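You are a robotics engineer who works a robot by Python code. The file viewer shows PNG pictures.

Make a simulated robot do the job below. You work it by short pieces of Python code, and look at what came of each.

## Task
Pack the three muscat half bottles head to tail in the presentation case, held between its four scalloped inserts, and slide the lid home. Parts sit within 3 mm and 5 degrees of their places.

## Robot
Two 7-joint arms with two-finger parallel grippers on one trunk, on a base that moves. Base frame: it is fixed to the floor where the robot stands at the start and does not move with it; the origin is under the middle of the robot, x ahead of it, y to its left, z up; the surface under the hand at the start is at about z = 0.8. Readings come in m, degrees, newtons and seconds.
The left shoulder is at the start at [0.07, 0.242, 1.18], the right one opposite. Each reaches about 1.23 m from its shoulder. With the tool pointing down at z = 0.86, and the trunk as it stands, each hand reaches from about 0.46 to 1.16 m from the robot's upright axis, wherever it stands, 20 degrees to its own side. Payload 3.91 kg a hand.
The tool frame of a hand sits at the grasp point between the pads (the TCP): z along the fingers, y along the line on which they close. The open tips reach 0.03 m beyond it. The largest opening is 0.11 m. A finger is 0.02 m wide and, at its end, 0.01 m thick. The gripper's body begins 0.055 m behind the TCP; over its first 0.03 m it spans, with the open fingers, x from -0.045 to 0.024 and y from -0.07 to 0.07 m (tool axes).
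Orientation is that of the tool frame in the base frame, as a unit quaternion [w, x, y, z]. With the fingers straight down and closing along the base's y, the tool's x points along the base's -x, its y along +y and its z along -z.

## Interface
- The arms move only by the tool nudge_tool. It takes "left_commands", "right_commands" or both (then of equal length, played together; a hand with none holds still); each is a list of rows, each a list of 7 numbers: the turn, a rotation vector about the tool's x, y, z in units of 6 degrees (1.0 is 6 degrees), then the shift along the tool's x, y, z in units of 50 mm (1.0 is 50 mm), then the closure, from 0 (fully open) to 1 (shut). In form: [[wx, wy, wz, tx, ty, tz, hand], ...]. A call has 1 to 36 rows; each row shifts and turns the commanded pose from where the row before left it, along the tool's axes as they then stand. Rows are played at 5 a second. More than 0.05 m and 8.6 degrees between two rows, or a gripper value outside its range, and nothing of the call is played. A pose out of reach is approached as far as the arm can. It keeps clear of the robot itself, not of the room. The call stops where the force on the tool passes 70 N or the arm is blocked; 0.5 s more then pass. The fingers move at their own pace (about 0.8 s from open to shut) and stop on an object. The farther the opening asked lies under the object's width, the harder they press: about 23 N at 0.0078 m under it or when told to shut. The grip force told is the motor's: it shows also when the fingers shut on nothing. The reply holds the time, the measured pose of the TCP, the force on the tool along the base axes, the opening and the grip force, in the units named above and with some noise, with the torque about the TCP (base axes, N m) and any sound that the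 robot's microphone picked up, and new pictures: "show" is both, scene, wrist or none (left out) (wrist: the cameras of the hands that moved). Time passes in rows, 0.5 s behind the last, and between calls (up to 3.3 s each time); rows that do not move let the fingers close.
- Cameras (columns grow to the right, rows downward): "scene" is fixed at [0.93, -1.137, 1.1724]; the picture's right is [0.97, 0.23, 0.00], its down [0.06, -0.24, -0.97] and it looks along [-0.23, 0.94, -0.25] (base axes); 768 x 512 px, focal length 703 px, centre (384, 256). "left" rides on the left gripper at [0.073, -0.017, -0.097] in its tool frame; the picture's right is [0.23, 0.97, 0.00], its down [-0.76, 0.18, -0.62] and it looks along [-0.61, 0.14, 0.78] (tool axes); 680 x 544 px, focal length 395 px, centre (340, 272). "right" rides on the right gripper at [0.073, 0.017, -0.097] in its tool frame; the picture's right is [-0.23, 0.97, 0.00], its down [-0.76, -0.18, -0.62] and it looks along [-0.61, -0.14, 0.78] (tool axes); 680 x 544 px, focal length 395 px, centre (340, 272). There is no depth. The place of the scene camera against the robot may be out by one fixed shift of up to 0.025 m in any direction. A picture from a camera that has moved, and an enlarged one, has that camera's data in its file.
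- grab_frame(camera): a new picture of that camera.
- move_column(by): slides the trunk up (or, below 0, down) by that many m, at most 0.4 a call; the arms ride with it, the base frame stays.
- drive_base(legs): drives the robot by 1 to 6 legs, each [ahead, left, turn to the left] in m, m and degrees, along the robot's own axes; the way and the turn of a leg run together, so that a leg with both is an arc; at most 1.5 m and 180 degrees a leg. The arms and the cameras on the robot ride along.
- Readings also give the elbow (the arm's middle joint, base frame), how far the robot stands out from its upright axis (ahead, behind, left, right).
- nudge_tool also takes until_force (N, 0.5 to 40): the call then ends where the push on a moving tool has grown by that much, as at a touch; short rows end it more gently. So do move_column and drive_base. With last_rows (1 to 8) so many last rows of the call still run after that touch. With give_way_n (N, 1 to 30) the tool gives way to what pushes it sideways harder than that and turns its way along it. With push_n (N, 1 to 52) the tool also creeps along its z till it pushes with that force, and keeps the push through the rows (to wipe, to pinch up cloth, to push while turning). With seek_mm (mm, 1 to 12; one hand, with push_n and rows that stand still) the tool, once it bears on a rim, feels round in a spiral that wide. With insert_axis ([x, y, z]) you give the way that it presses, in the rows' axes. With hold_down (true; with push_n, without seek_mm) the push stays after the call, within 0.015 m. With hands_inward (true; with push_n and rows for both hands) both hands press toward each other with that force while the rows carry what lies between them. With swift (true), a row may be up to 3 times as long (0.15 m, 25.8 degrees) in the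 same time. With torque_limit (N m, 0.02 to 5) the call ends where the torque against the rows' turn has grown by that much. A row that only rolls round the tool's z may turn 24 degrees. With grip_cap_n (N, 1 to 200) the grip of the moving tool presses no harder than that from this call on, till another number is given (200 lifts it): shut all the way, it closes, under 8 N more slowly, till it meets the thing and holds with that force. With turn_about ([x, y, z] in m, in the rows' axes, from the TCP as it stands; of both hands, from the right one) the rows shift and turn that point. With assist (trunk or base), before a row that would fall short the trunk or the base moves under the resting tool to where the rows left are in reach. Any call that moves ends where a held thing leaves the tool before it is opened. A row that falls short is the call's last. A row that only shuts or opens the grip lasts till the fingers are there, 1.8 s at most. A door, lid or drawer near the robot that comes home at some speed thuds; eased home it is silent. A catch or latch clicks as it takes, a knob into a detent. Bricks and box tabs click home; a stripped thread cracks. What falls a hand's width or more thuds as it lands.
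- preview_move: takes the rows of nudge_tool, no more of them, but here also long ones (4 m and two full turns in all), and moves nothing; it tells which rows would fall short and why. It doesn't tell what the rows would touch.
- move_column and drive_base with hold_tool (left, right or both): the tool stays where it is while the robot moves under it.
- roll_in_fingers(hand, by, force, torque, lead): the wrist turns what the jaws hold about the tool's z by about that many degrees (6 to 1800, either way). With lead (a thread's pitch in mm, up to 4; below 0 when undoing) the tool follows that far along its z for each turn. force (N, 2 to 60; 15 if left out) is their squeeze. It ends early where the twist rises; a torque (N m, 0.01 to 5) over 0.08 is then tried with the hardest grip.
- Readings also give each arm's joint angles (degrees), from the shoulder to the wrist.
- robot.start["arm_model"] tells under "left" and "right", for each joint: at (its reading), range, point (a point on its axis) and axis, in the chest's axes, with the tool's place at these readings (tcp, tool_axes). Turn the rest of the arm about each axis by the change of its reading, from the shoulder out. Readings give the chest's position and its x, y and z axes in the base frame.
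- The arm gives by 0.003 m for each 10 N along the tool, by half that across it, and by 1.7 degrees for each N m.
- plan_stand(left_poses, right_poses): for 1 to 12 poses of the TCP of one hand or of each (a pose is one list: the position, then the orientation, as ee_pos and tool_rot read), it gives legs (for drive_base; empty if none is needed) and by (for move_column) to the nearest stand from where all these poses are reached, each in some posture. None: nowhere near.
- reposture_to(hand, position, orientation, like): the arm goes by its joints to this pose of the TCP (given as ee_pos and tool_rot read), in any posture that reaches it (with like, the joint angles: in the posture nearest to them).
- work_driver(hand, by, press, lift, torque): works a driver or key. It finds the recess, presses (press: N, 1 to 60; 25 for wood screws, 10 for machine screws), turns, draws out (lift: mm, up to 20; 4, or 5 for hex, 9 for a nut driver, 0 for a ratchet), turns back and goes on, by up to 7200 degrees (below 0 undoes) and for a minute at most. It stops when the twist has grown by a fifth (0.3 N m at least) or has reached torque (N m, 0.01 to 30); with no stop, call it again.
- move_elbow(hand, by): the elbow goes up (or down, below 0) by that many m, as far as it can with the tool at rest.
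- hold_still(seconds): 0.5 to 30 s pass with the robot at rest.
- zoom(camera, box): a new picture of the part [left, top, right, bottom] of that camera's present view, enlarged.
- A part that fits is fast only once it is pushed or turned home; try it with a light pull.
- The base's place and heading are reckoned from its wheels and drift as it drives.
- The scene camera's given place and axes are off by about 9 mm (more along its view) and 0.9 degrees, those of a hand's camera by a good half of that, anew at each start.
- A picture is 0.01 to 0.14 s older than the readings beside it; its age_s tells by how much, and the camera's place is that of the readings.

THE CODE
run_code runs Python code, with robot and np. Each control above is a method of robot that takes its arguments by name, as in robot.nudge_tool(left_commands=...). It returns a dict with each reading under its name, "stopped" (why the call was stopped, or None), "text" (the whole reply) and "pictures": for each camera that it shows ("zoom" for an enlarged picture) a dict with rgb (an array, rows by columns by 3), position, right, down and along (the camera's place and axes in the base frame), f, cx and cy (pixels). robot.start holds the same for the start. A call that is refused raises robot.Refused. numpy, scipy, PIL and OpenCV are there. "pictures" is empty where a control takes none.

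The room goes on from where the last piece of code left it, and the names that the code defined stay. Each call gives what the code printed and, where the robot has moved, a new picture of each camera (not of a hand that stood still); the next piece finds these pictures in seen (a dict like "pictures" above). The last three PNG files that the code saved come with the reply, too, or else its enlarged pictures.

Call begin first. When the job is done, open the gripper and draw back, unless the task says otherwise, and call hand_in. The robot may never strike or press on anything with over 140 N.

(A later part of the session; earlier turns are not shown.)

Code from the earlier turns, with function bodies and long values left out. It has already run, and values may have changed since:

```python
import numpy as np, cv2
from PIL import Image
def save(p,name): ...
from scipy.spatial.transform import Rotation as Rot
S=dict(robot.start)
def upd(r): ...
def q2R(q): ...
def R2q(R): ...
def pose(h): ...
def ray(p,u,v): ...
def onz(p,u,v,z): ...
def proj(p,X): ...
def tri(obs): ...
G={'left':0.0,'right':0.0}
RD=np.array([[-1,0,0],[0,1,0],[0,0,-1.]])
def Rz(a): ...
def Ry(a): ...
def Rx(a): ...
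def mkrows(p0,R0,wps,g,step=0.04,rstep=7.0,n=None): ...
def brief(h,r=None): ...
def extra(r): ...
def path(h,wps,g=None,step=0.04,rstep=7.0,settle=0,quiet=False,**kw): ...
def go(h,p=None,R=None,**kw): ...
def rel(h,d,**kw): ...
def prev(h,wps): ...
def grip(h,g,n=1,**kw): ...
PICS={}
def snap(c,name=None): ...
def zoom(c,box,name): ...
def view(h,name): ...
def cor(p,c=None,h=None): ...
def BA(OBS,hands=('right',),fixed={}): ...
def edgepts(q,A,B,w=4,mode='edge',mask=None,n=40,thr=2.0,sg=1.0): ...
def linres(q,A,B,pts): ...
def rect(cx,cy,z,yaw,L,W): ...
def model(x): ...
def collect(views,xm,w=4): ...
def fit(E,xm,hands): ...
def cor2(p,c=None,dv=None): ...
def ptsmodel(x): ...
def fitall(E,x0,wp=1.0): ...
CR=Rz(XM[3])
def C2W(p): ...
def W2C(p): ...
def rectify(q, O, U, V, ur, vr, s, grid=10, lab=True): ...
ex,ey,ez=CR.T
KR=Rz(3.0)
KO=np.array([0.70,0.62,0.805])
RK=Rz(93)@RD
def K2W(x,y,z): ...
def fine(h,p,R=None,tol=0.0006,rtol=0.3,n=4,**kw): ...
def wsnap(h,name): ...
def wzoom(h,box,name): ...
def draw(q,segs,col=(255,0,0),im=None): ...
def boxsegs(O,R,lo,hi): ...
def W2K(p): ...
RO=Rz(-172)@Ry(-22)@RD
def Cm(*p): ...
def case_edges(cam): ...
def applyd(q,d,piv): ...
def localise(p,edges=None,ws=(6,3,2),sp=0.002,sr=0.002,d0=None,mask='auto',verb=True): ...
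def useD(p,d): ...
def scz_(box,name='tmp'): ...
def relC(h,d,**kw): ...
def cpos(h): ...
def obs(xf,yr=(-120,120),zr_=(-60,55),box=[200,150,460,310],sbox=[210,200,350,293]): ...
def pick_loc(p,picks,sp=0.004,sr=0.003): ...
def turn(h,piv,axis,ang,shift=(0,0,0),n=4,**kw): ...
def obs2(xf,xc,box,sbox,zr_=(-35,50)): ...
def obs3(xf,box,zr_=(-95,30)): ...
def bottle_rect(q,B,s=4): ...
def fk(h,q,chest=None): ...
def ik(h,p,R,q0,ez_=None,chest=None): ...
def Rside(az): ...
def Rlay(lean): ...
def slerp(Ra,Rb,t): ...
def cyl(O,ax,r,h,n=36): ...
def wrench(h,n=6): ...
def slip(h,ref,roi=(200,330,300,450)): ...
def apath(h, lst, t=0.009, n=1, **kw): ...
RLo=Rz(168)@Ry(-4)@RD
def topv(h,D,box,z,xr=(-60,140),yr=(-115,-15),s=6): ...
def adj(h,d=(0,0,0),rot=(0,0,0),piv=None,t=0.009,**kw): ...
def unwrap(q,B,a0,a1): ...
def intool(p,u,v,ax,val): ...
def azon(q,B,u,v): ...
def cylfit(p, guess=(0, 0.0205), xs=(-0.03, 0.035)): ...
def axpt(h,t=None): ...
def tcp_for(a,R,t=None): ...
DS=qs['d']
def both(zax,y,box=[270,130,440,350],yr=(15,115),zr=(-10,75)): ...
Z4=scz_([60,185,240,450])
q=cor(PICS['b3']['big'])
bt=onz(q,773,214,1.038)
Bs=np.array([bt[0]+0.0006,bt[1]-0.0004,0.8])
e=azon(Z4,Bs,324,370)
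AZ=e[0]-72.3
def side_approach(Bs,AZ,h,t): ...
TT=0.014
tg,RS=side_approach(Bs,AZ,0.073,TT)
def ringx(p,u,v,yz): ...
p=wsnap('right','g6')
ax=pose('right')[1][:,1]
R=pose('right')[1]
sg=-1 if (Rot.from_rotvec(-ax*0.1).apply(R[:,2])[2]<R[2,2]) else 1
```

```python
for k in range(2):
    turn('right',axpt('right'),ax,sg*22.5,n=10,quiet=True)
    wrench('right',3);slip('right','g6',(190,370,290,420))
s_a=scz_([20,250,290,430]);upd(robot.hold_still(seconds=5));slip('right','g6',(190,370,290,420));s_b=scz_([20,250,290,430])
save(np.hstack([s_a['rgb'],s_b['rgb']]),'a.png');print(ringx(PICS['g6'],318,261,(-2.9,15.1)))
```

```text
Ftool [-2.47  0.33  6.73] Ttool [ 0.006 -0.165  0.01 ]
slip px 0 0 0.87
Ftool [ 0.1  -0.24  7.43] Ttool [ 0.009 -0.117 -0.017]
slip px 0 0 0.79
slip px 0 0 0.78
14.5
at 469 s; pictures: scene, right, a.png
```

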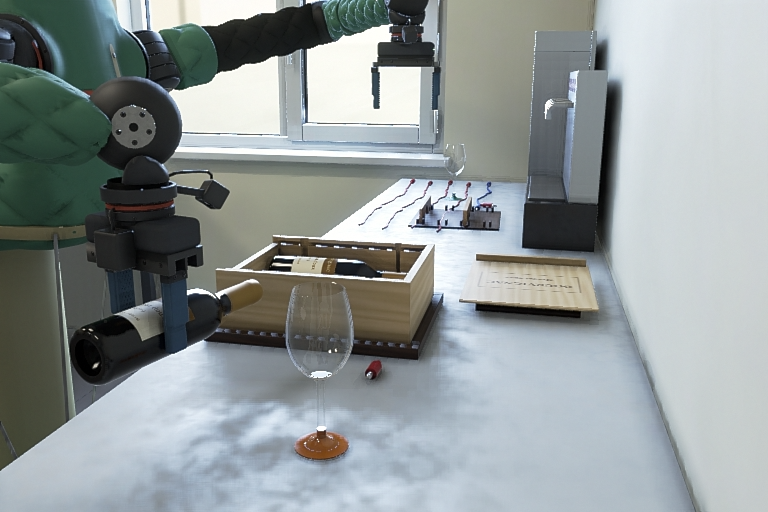

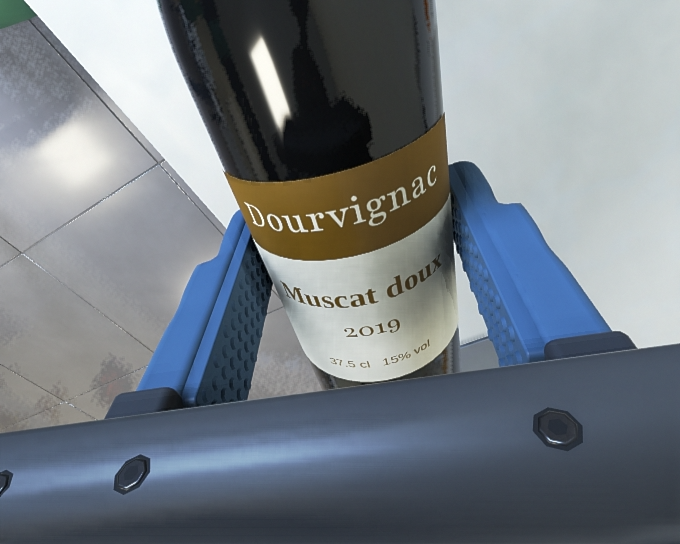

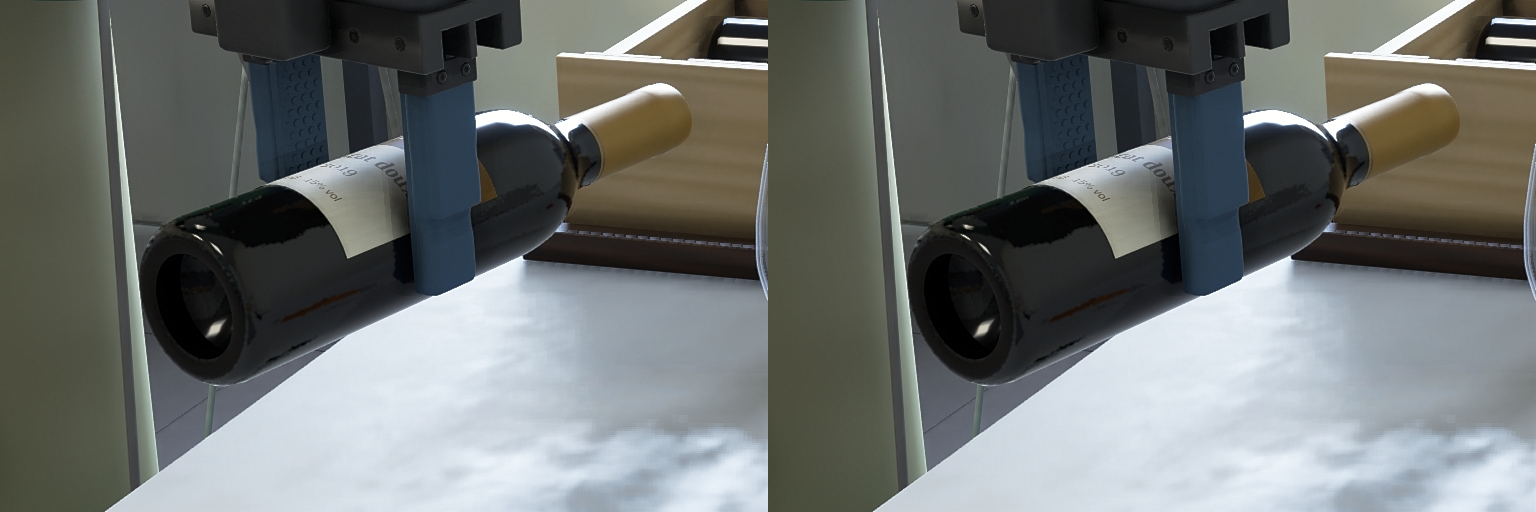

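```python
HG=74.2;RM=CR@RD
A0=axpt('right');Rn=pose('right')[1]
wps=apath('right',[(A0+[0,0,0.09],Rn),(Cm(20,-120,90),Rz(-50)@RD),(Cm(120-HG,0,75),RM),(Cm(120-HG,0,45),RM)],t=TT)
prev('right',wps+[(tcp_for(Cm(120-HG,0,-51),RM),RM)])
path('right',wps,step=0.012,rstep=3.1);print(S['right_elbow'],S['right_joint angles']);slip('right','g6',(190,370,290,420))
RLo2=Rz(168)@Ry(0)@RD
lw=[([0.76,0.15,1.14],Rz(130)@RD),([0.88,0.0,1.14],RLo2),([0.85,-0.15,1.08],RLo2)]
path('left',lw);print(S['left_elbow'],S['left_joint angles'])
p=view('left','p3');save(p['big'],'a.png')
```

```text
every row is in reach
  > right joints allow a turn about the tool's z of: [250.0, -90.0]
  > right joints allow a turn about the tool's z of: [290.0, -50.0]
right t 481.5 p [ 0.6761 -0.1842  0.9569] rv [-0.46  0.11  1.38] F [-1.1, 0.0, -7.1] T [-0.01, -0.1, 0.01] w 0.0578 gf 23.3 
[0.4442, -0.6322, 1.1151] [79.7, 49.7, -80.2, 118.3, -95.4, 95.0, -113.6]
slip px 0 0 0.79
  > left joints allow a turn about the tool's z of: [220.0, -140.0]
left t 485.8 p [ 0.8485 -0.1536  1.0809] rv [  0.17  -0.34 167.83] F [0.2, 0.5, 0.5] T [-0.04, 0.01, 0.0] w 0.1101 gf 0.0 
[0.5837, 0.2791, 1.3485] [109.3, 7.6, -108.0, 76.2, -68.0, 80.3, 51.5]
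at 486 s; pictures: scene, right, left, a.png
```

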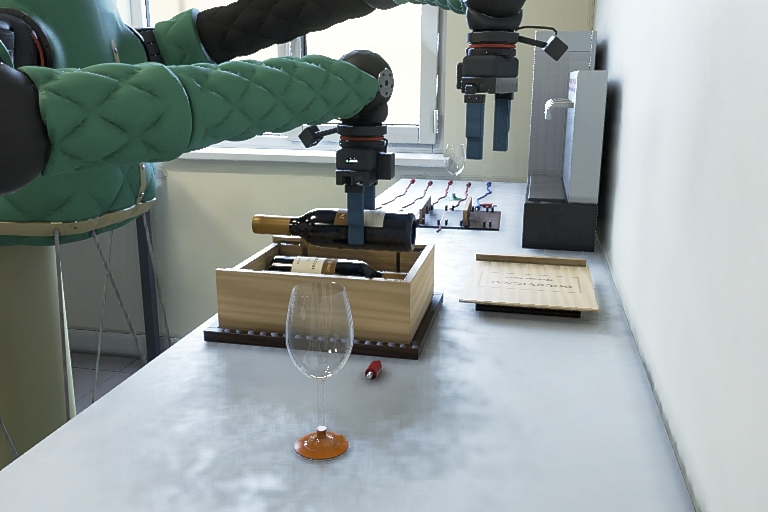

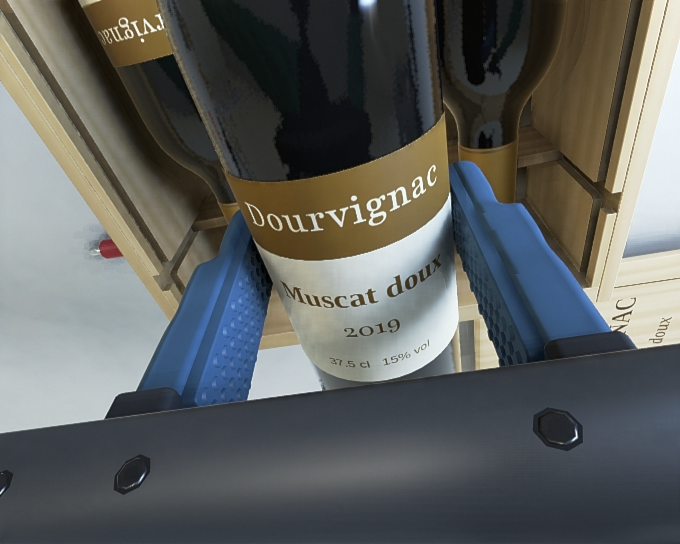

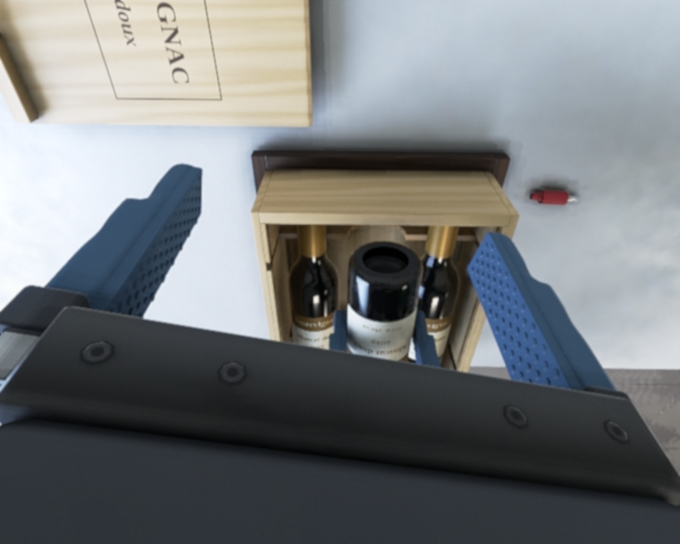

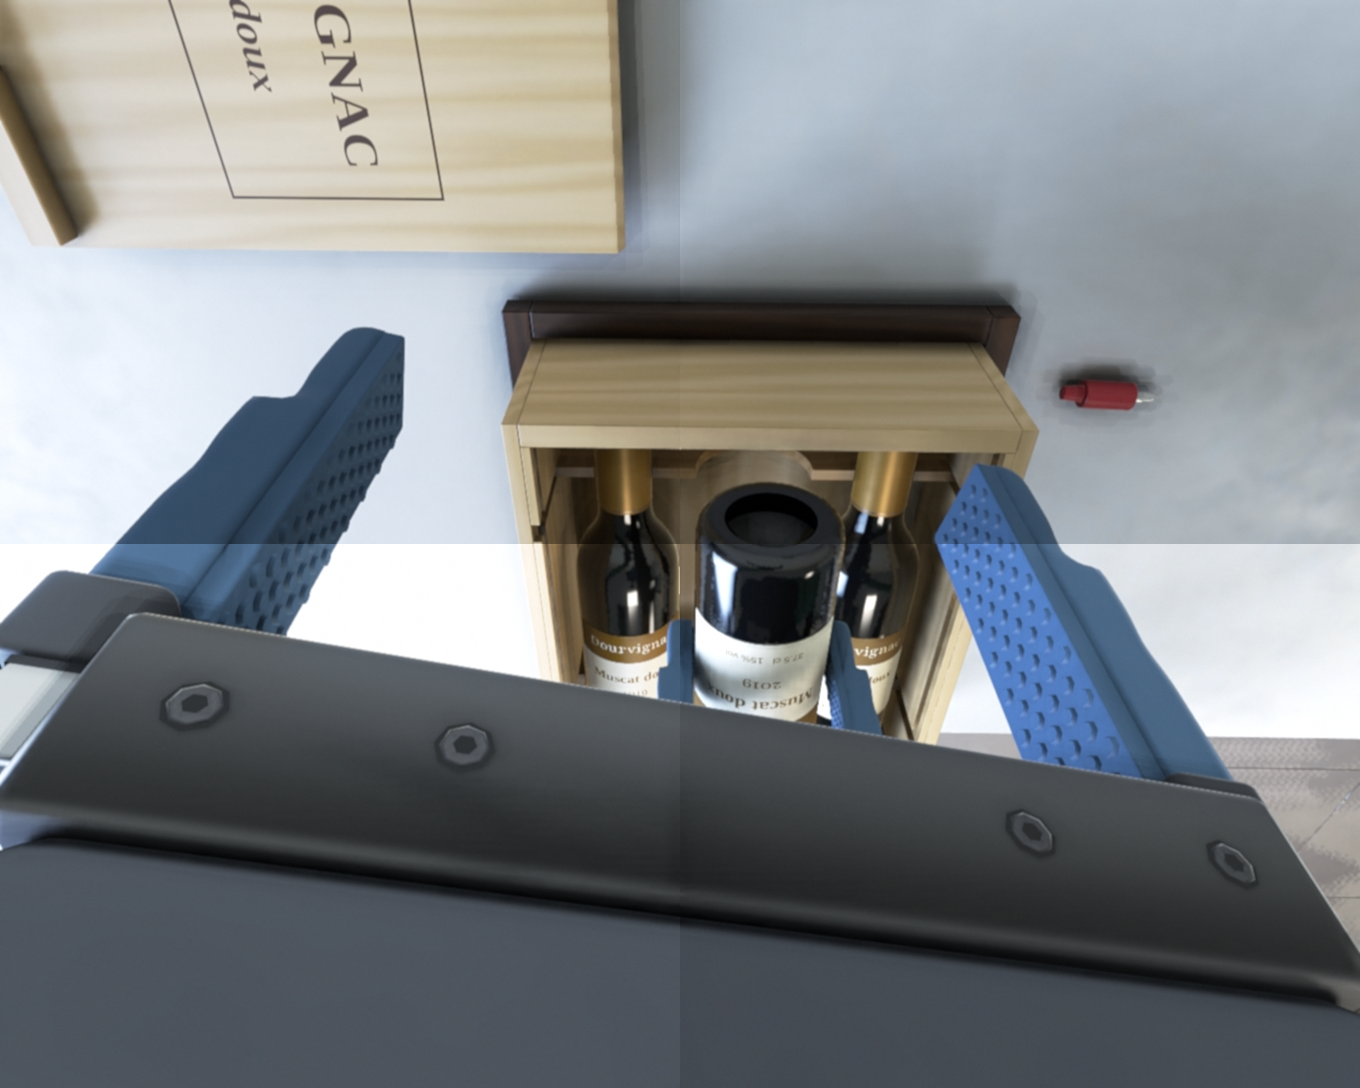

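```python
go('left',[0.83,-0.17,1.08],Rz(168)@Ry(-8)@RD,settle=1)
p=view('left','p3');q=localise(p['big'],ws=(7,3,2),sp=0.002,sr=0.002);DL=q['d']
save(draw(q,case_edges(q['position']))[150:740,420:1080],'c.png')
zs0=robot.zoom(camera='scene',box=[190,190,460,370])['pictures']['zoom'];zs0['hand']='scene'
qs=localise(zs0,sp=0.005,sr=0.005,d0=DS,ws=(3,2));DS=qs['d']
both(43,0,box=[270,140,470,370],yr=(-60,60),zr=(0,85));print(W2C(axpt('right'))*1000,W2C(q['position'])*1000)
```

```text
> left joints allow a turn about the tool's z of: [220.0, -140.0]
left t 487.9 p [ 0.8329 -0.171   1.0779] rv [ 11.49  -1.18 167.55] F [-0.9, -0.1, -0.1] T [0.0, -0.04, -0.02] w 0.1101 gf 0.0 
loc 16 edges med 0.2771628426528472 d [-0.2 -0.7  0.6] [-0.04  0.06  0.08]
loc 12 edges med 0.23766282125794286 d [ 0.3 -3.  -0.7] [0.04 0.15 0.  ]
[43.635  0.361 43.204] [296.7506  13.4611 272.1544]
at 488 s; pictures: scene, left, c.png, a.png
```

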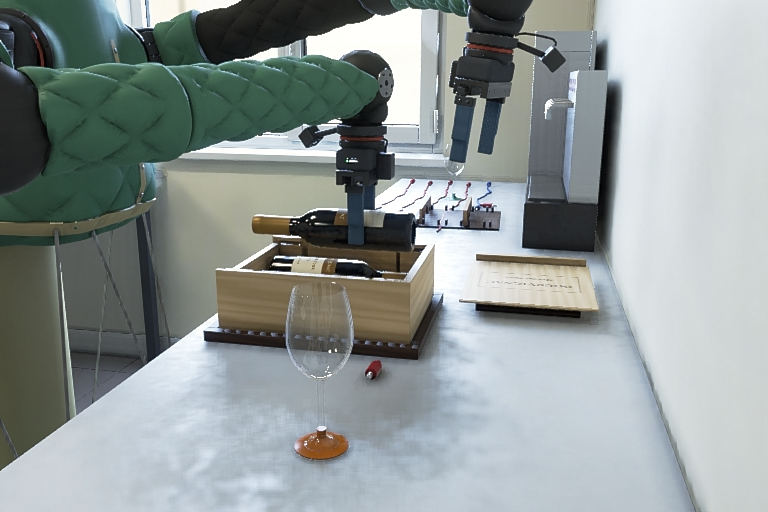

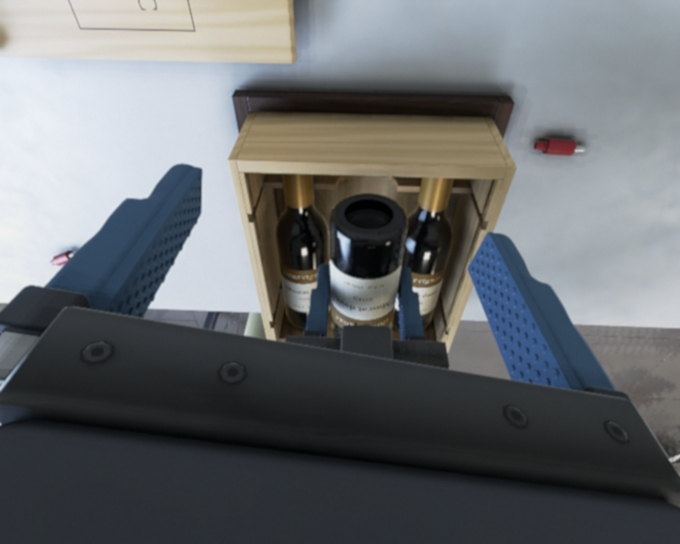

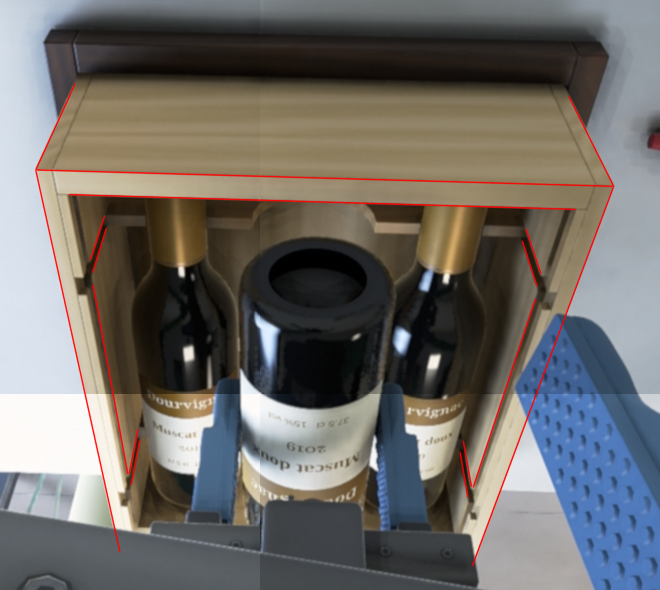

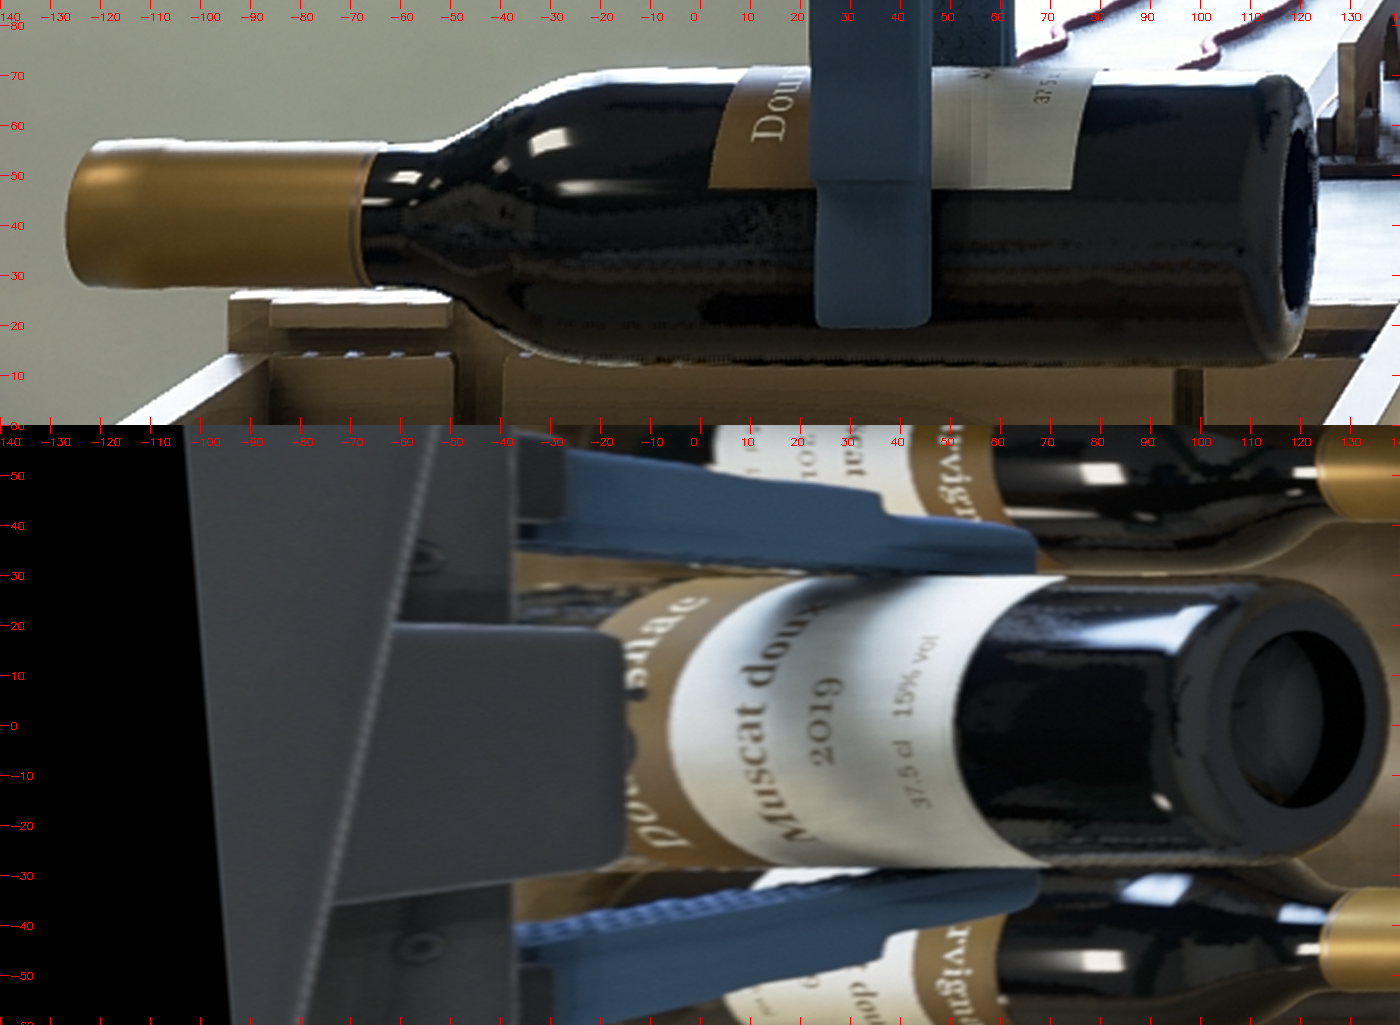

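```python
r=adj('right',(0.7,-0.7,-30),(0,0,-0.25),t=TT,step=0.003,until_force=4)
both(12,0,box=[270,140,470,370],yr=(-60,60),zr=(-20,50));print(W2C(axpt('right'))*1000)
a=np.array(Image.open('a.png'))
if not r['stopped']:
    r=adj('right',(0,0,-42),t=TT,step=0.003,until_force=4)
save(np.vstack([a[:350],topv('left',DL,[270,140,470,370],-30,(-140,140),(-70,70),5)]),'a.png');print(W2C(axpt('right'))*1000);slip('right','g6',(190,370,290,420))
```

```text
> right joints allow a turn about the tool's z of: [290.0, -50.0]
right t 491.6 p [ 0.6763 -0.1882  0.9281] rv [-0.23  0.    0.8 ] F [0.5, 0.1, -7.5] T [0.01, -0.09, 0.02] w 0.0578 gf 23.6 
[44.9348 -1.6597 13.804 ]
  > right joints allow a turn about the tool's z of: [290.0, -50.0]
right t 494.9 p [ 0.677  -0.1871  0.8859] rv [-0.23  0.    0.8 ] F [-0.2, 0.6, -5.8] T [0.01, -0.1, -0.03] w 0.0578 gf 23.4 
[ 45.6522  -0.5709 -28.396 ]
slip px 0 -1 0.45
at 495 s; pictures: scene, right, a.png
```

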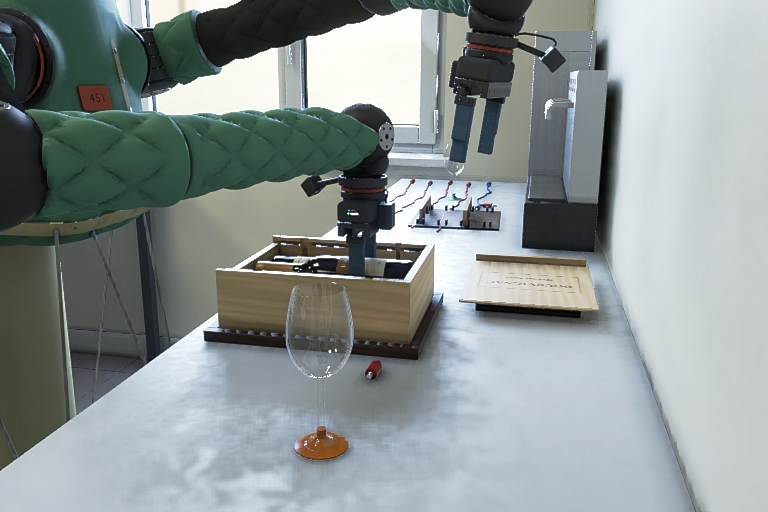

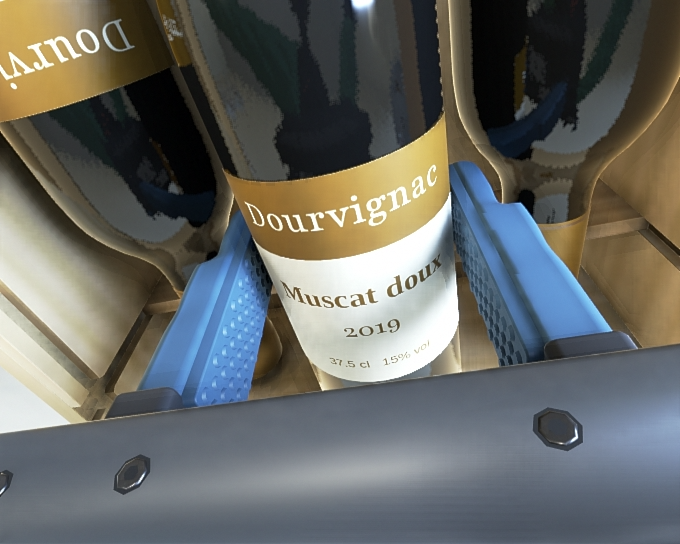

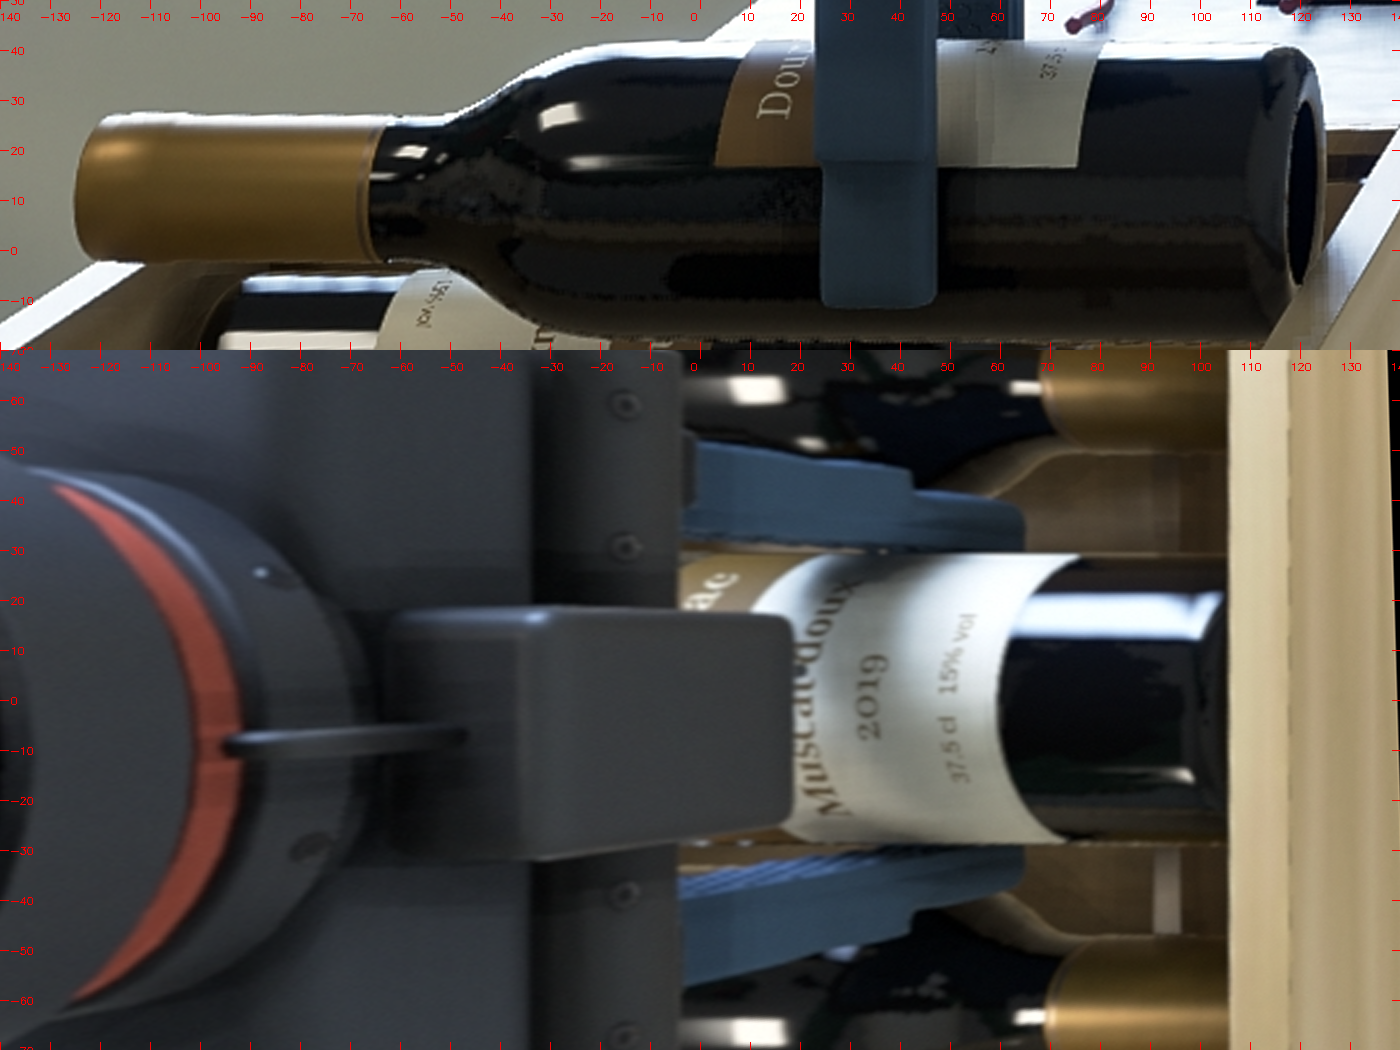

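```python
r=adj('right',(-0.3,-0.2,-26),t=TT,step=0.0015,until_force=6)
wrench('right',3);print(W2C(axpt('right'))*1000)
save(topv('left',DL,[270,140,470,370],-51.3,(-140,140),(-70,70),5),'a.png')
```

```text
> right joints allow a turn about the tool's z of: [290.0, -50.0]
  > stopped in row 18 (right hand): the force on the tool changed by as much as was asked; the commanded pose now lies on the row's line, as far along as the tool got
right t 499.1 p [ 0.6767 -0.1885  0.8643] rv [-0.23  0.    0.8 ] F [1.1, 0.0, -7.1] T [0.02, -0.14, 0.0] w 0.0578 gf 22.5 STOP:stopped in row 18 (right hand): the force on the tool changed by as much as was asked; the commanded pose now lies on the row's line, as far along as the tool got
Ftool [-0.04  0.33  7.1 ] Ttool [ 0.012 -0.12  -0.023]
[ 45.2285  -2.0644 -49.996 ]
at 501 s; pictures: scene, right, a.png
```

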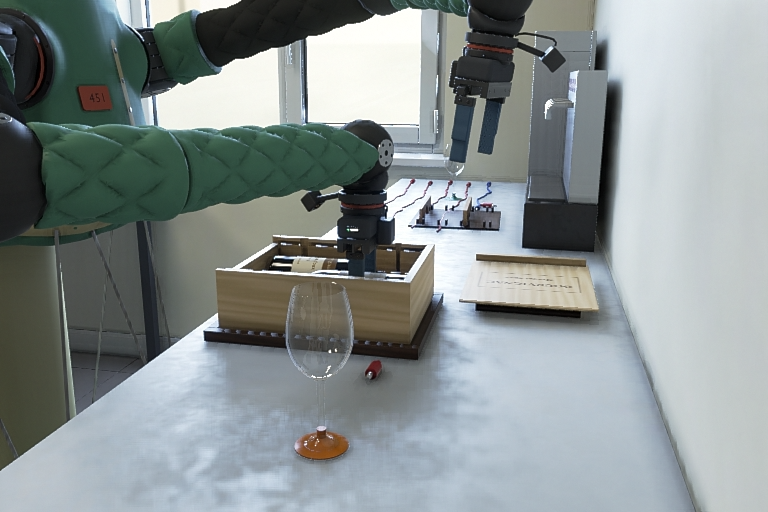

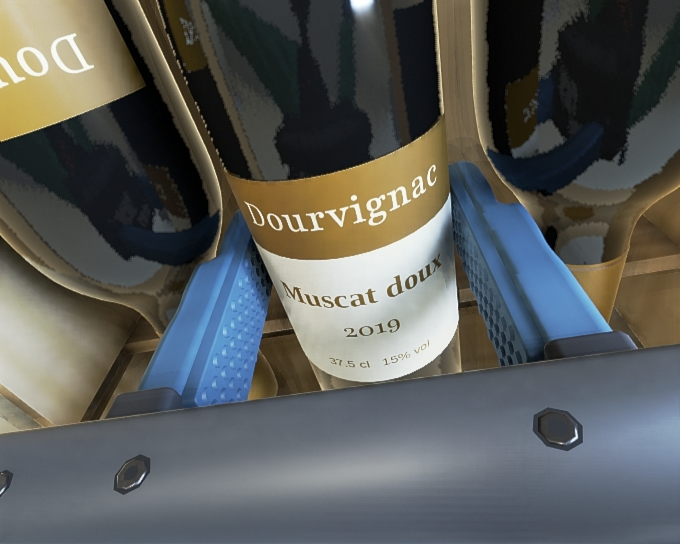

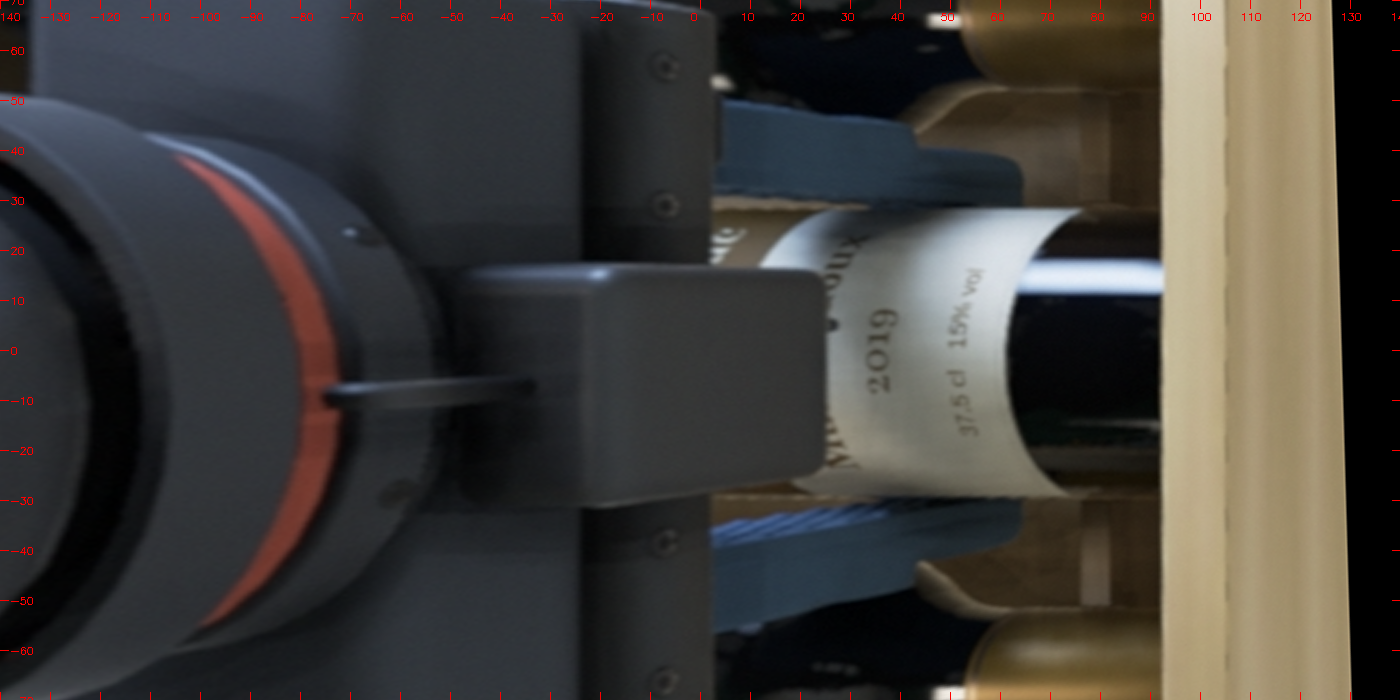

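```python
adj('right',(0,0.3,-1.4),t=TT,step=0.001);wrench('right',2)
G['right']=1-0.063/0.11;g=G['right']
r=upd(robot.nudge_tool(right_commands=[[0,0,0,0,-0.01,0,g],[0,0,0,0,-0.025,0,g],[0,0,0,0,-0.01,0,g],[0,0,0,0,0,0,g],[0,0,0,0,0,0,g]]));brief('right',r);wrench('right',2)
r=rel('right',[0,0,0.03],step=0.002,until_force=3)
if not r['stopped']:
    r=rel('right',[0,0,0.10],step=0.015)
```

```text
> right joints allow a turn about the tool's z of: [290.0, -50.0]
right t 501.3 p [ 0.6769 -0.188   0.8642] rv [-0.34  0.11  0.8 ] F [-1.3, -1.1, -2.9] T [-0.03, -0.06, 0.04] w 0.0578 gf 23.3 
Ftool [-0.79 -0.56  1.2 ] Ttool [-0.009 -0.06  -0.005]
right t 504.4 p [ 0.6768 -0.1905  0.8635] rv [-0.23  0.11  0.8 ] F [-0.3, 2.8, 1.8] T [-0.06, 0.0, -0.05] w 0.0624 gf 0.1 
Ftool [ 0.06  3.05 -1.01] Ttool [0.07  0.016 0.01 ]
  > right joints allow a turn about the tool's z of: [290.0, -50.0]
right t 508.7 p [ 0.6764 -0.1894  0.8937] rv [-0.11  0.11  0.8 ] F [0.9, 0.4, -0.1] T [0.02, 0.02, 0.03] w 0.0628 gf 0.1 
  > right joints allow a turn about the tool's z of: [290.0, -50.0]
right t 510.5 p [ 0.6763 -0.1893  0.9929] rv [-0.23  0.11  0.8 ] F [-0.2, -0.3, 0.2] T [-0.02, -0.01, 0.02] w 0.0628 gf 0.1
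at 511 s; pictures: scene, right
```

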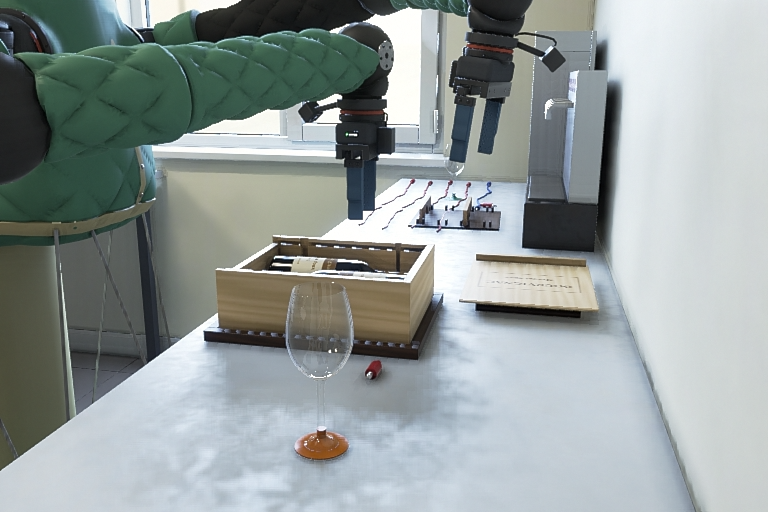

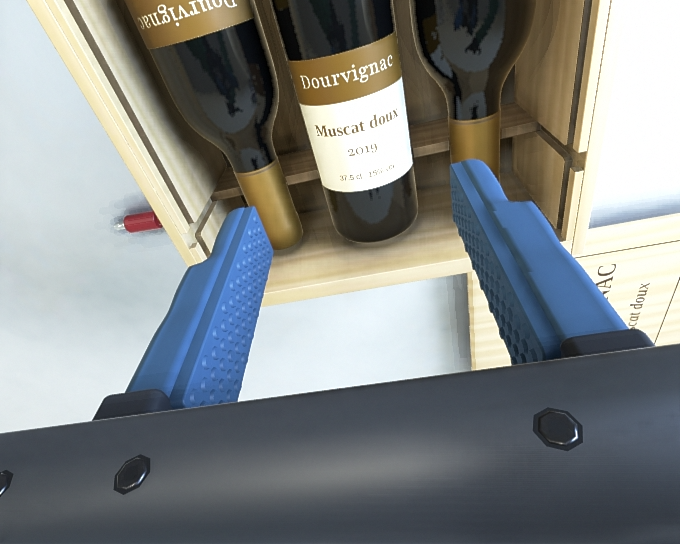

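```python
path('left',[([0.86,0.02,1.15],RLo),([0.74,0.15,1.14],Rz(130)@RD),([0.64,0.35,1.08],RK)])
RT=Rz(-78)@Ry(24)@RD
path('right',[([0.66,-0.19,1.10],RD),([0.63,-0.20,1.14],RT)],g=0,settle=1)
p=view('right','t2');q=cor(p['big']);print(W2C(q['position'])*1000)
q=localise(p['big'],ws=(7,3,2),sp=0.002,sr=0.002)
save(draw(q,case_edges(q['position']))[:800],'b.png')
save(rectify(q,Cm(0,0,-51.3),ex,ey,(-150,150),(-115,115),5),'a.png')
```

```text
> left joints allow a turn about the tool's z of: [130.0, -210.0]
left t 515.3 p [0.6396 0.3513 1.0774] rv [ 0.13  0.   92.92] F [-0.1, 0.0, 0.0] T [0.01, -0.03, 0.02] w 0.1101 gf 0.0 
  > right joints allow a turn about the tool's z of: [220.0, -140.0]
right t 519.6 p [ 0.6299 -0.2021  1.1388] rv [ 16.08  20.32 -76.67] F [-0.1, 0.5, 0.2] T [0.01, 0.02, -0.03] w 0.1104 gf 0.0 
[  2.7816  15.711  348.8827]
loc 14 edges med 0.2412605137877632 d [ 2.3 -1.9 -0.1] [ 0.01 -0.    0.04]
at 520 s; pictures: scene, right, left, b.png, a.png
```

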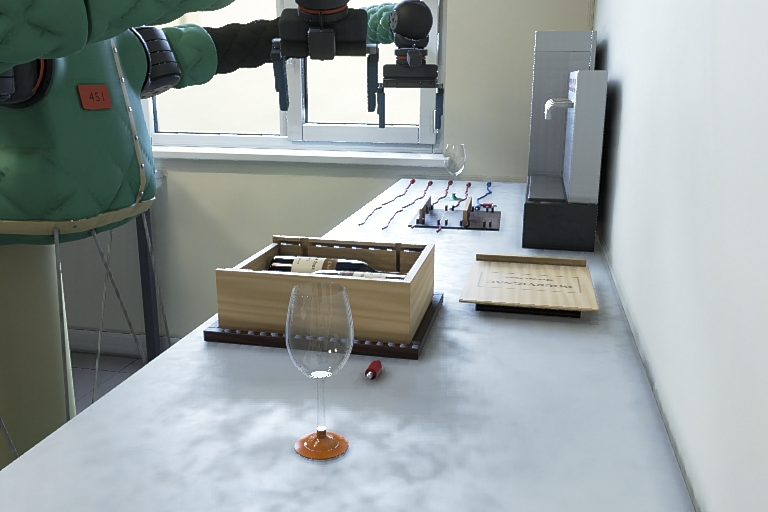

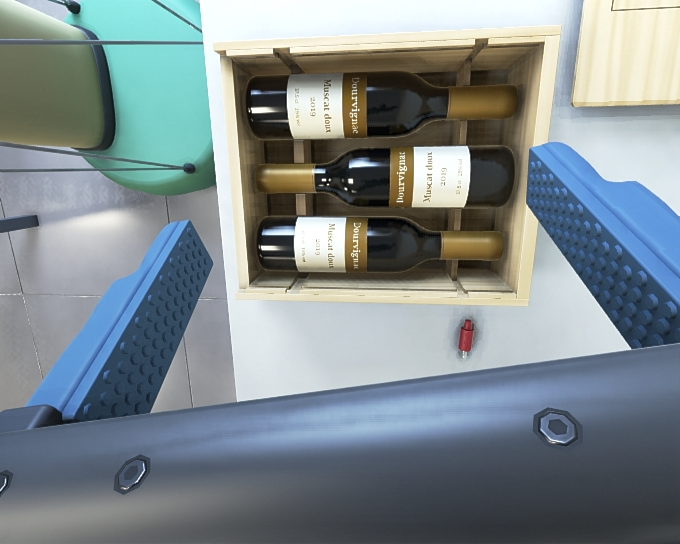

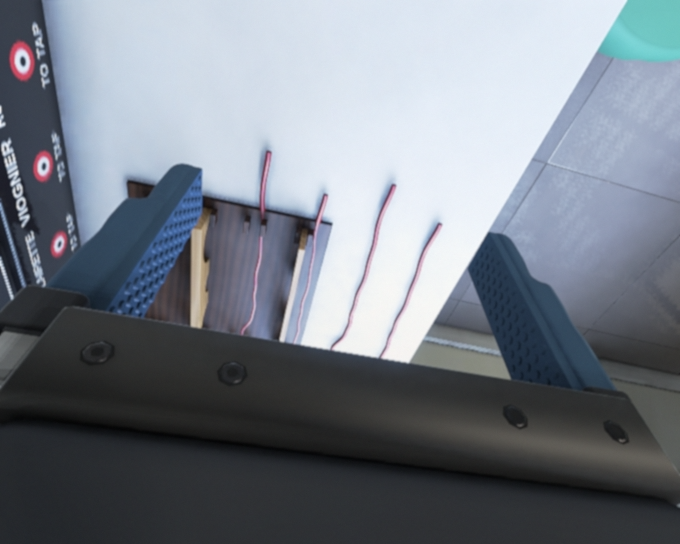

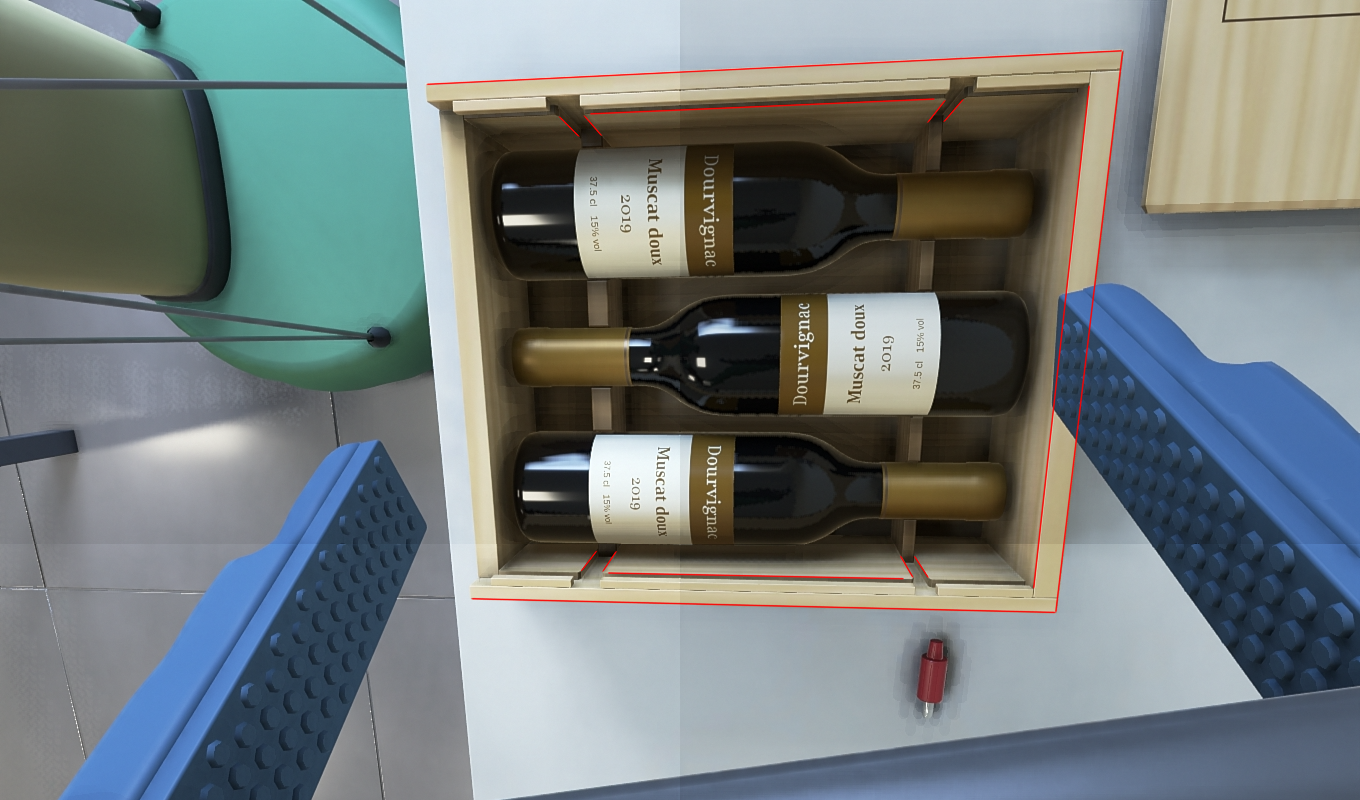

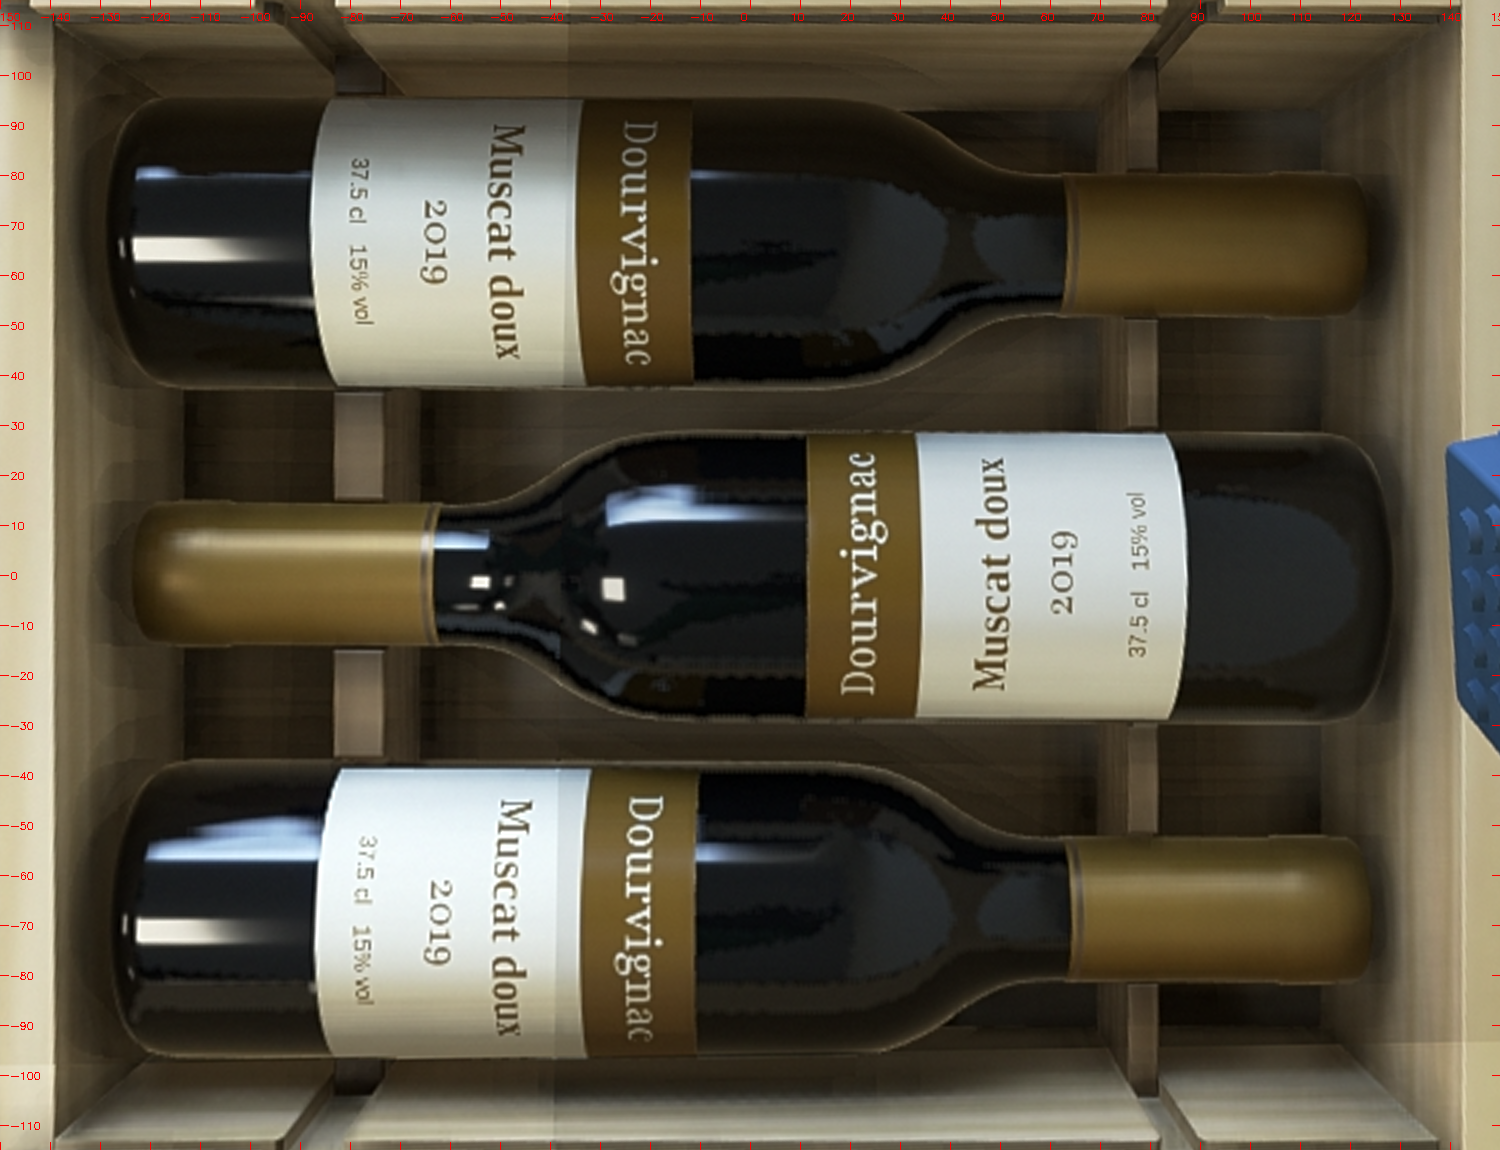

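```python
path('right',[([0.78,-0.25,1.15],Rz(-140)@RD),([0.80,-0.24,1.12],RO),([0.79,-0.22,1.06],RO)]);print(S['right_elbow'],S['right_joint angles'])
path('left',[([0.72,0.45,1.0],RK),(K2W(40,-45,130),RK)],g=0.68)
pa=view('left','h3a')
go('left',K2W(40,-1.5,100),RK,settle=1)
pb=view('left','h3b')
for p,n in((pa,'a.png'),(pb,'b.png')):
    q=cor(p['big']);save(draw(q,boxsegs(KO,KR,(35,-105.2,0.5),(45,102.2,39.5)))[:800,200:1160],n)
```

```text
> right joints allow a turn about the tool's z of: [140.0, -210.0]
right t 524.8 p [ 0.791  -0.2215  1.0598] rv [ -32.44   -2.42 -169.1 ] F [-0.6, 0.2, -0.4] T [0.02, 0.03, -0.01] w 0.1104 gf 0.0 
[0.4938, -0.5651, 1.2848] [104.9, 40.2, -104.7, 91.1, -64.9, 100.9, 41.7]
  > left joints allow a turn about the tool's z of: [110.0, -230.0]
left t 527.3 p [0.7442 0.5797 0.9356] rv [-0.13  0.13 92.92] F [0.9, -0.8, 0.7] T [0.02, 0.0, 0.01] w 0.0348 gf 0.1 
  > left joints allow a turn about the tool's z of: [100.0, -240.0]
left t 528.9 p [0.7402 0.6175 0.9059] rv [-0.13  0.   93.24] F [0.3, -0.1, 0.2] T [-0.06, 0.01, 0.01] w 0.0348 gf 0.1
at 529 s; pictures: scene, right, left, a.png, b.png
```

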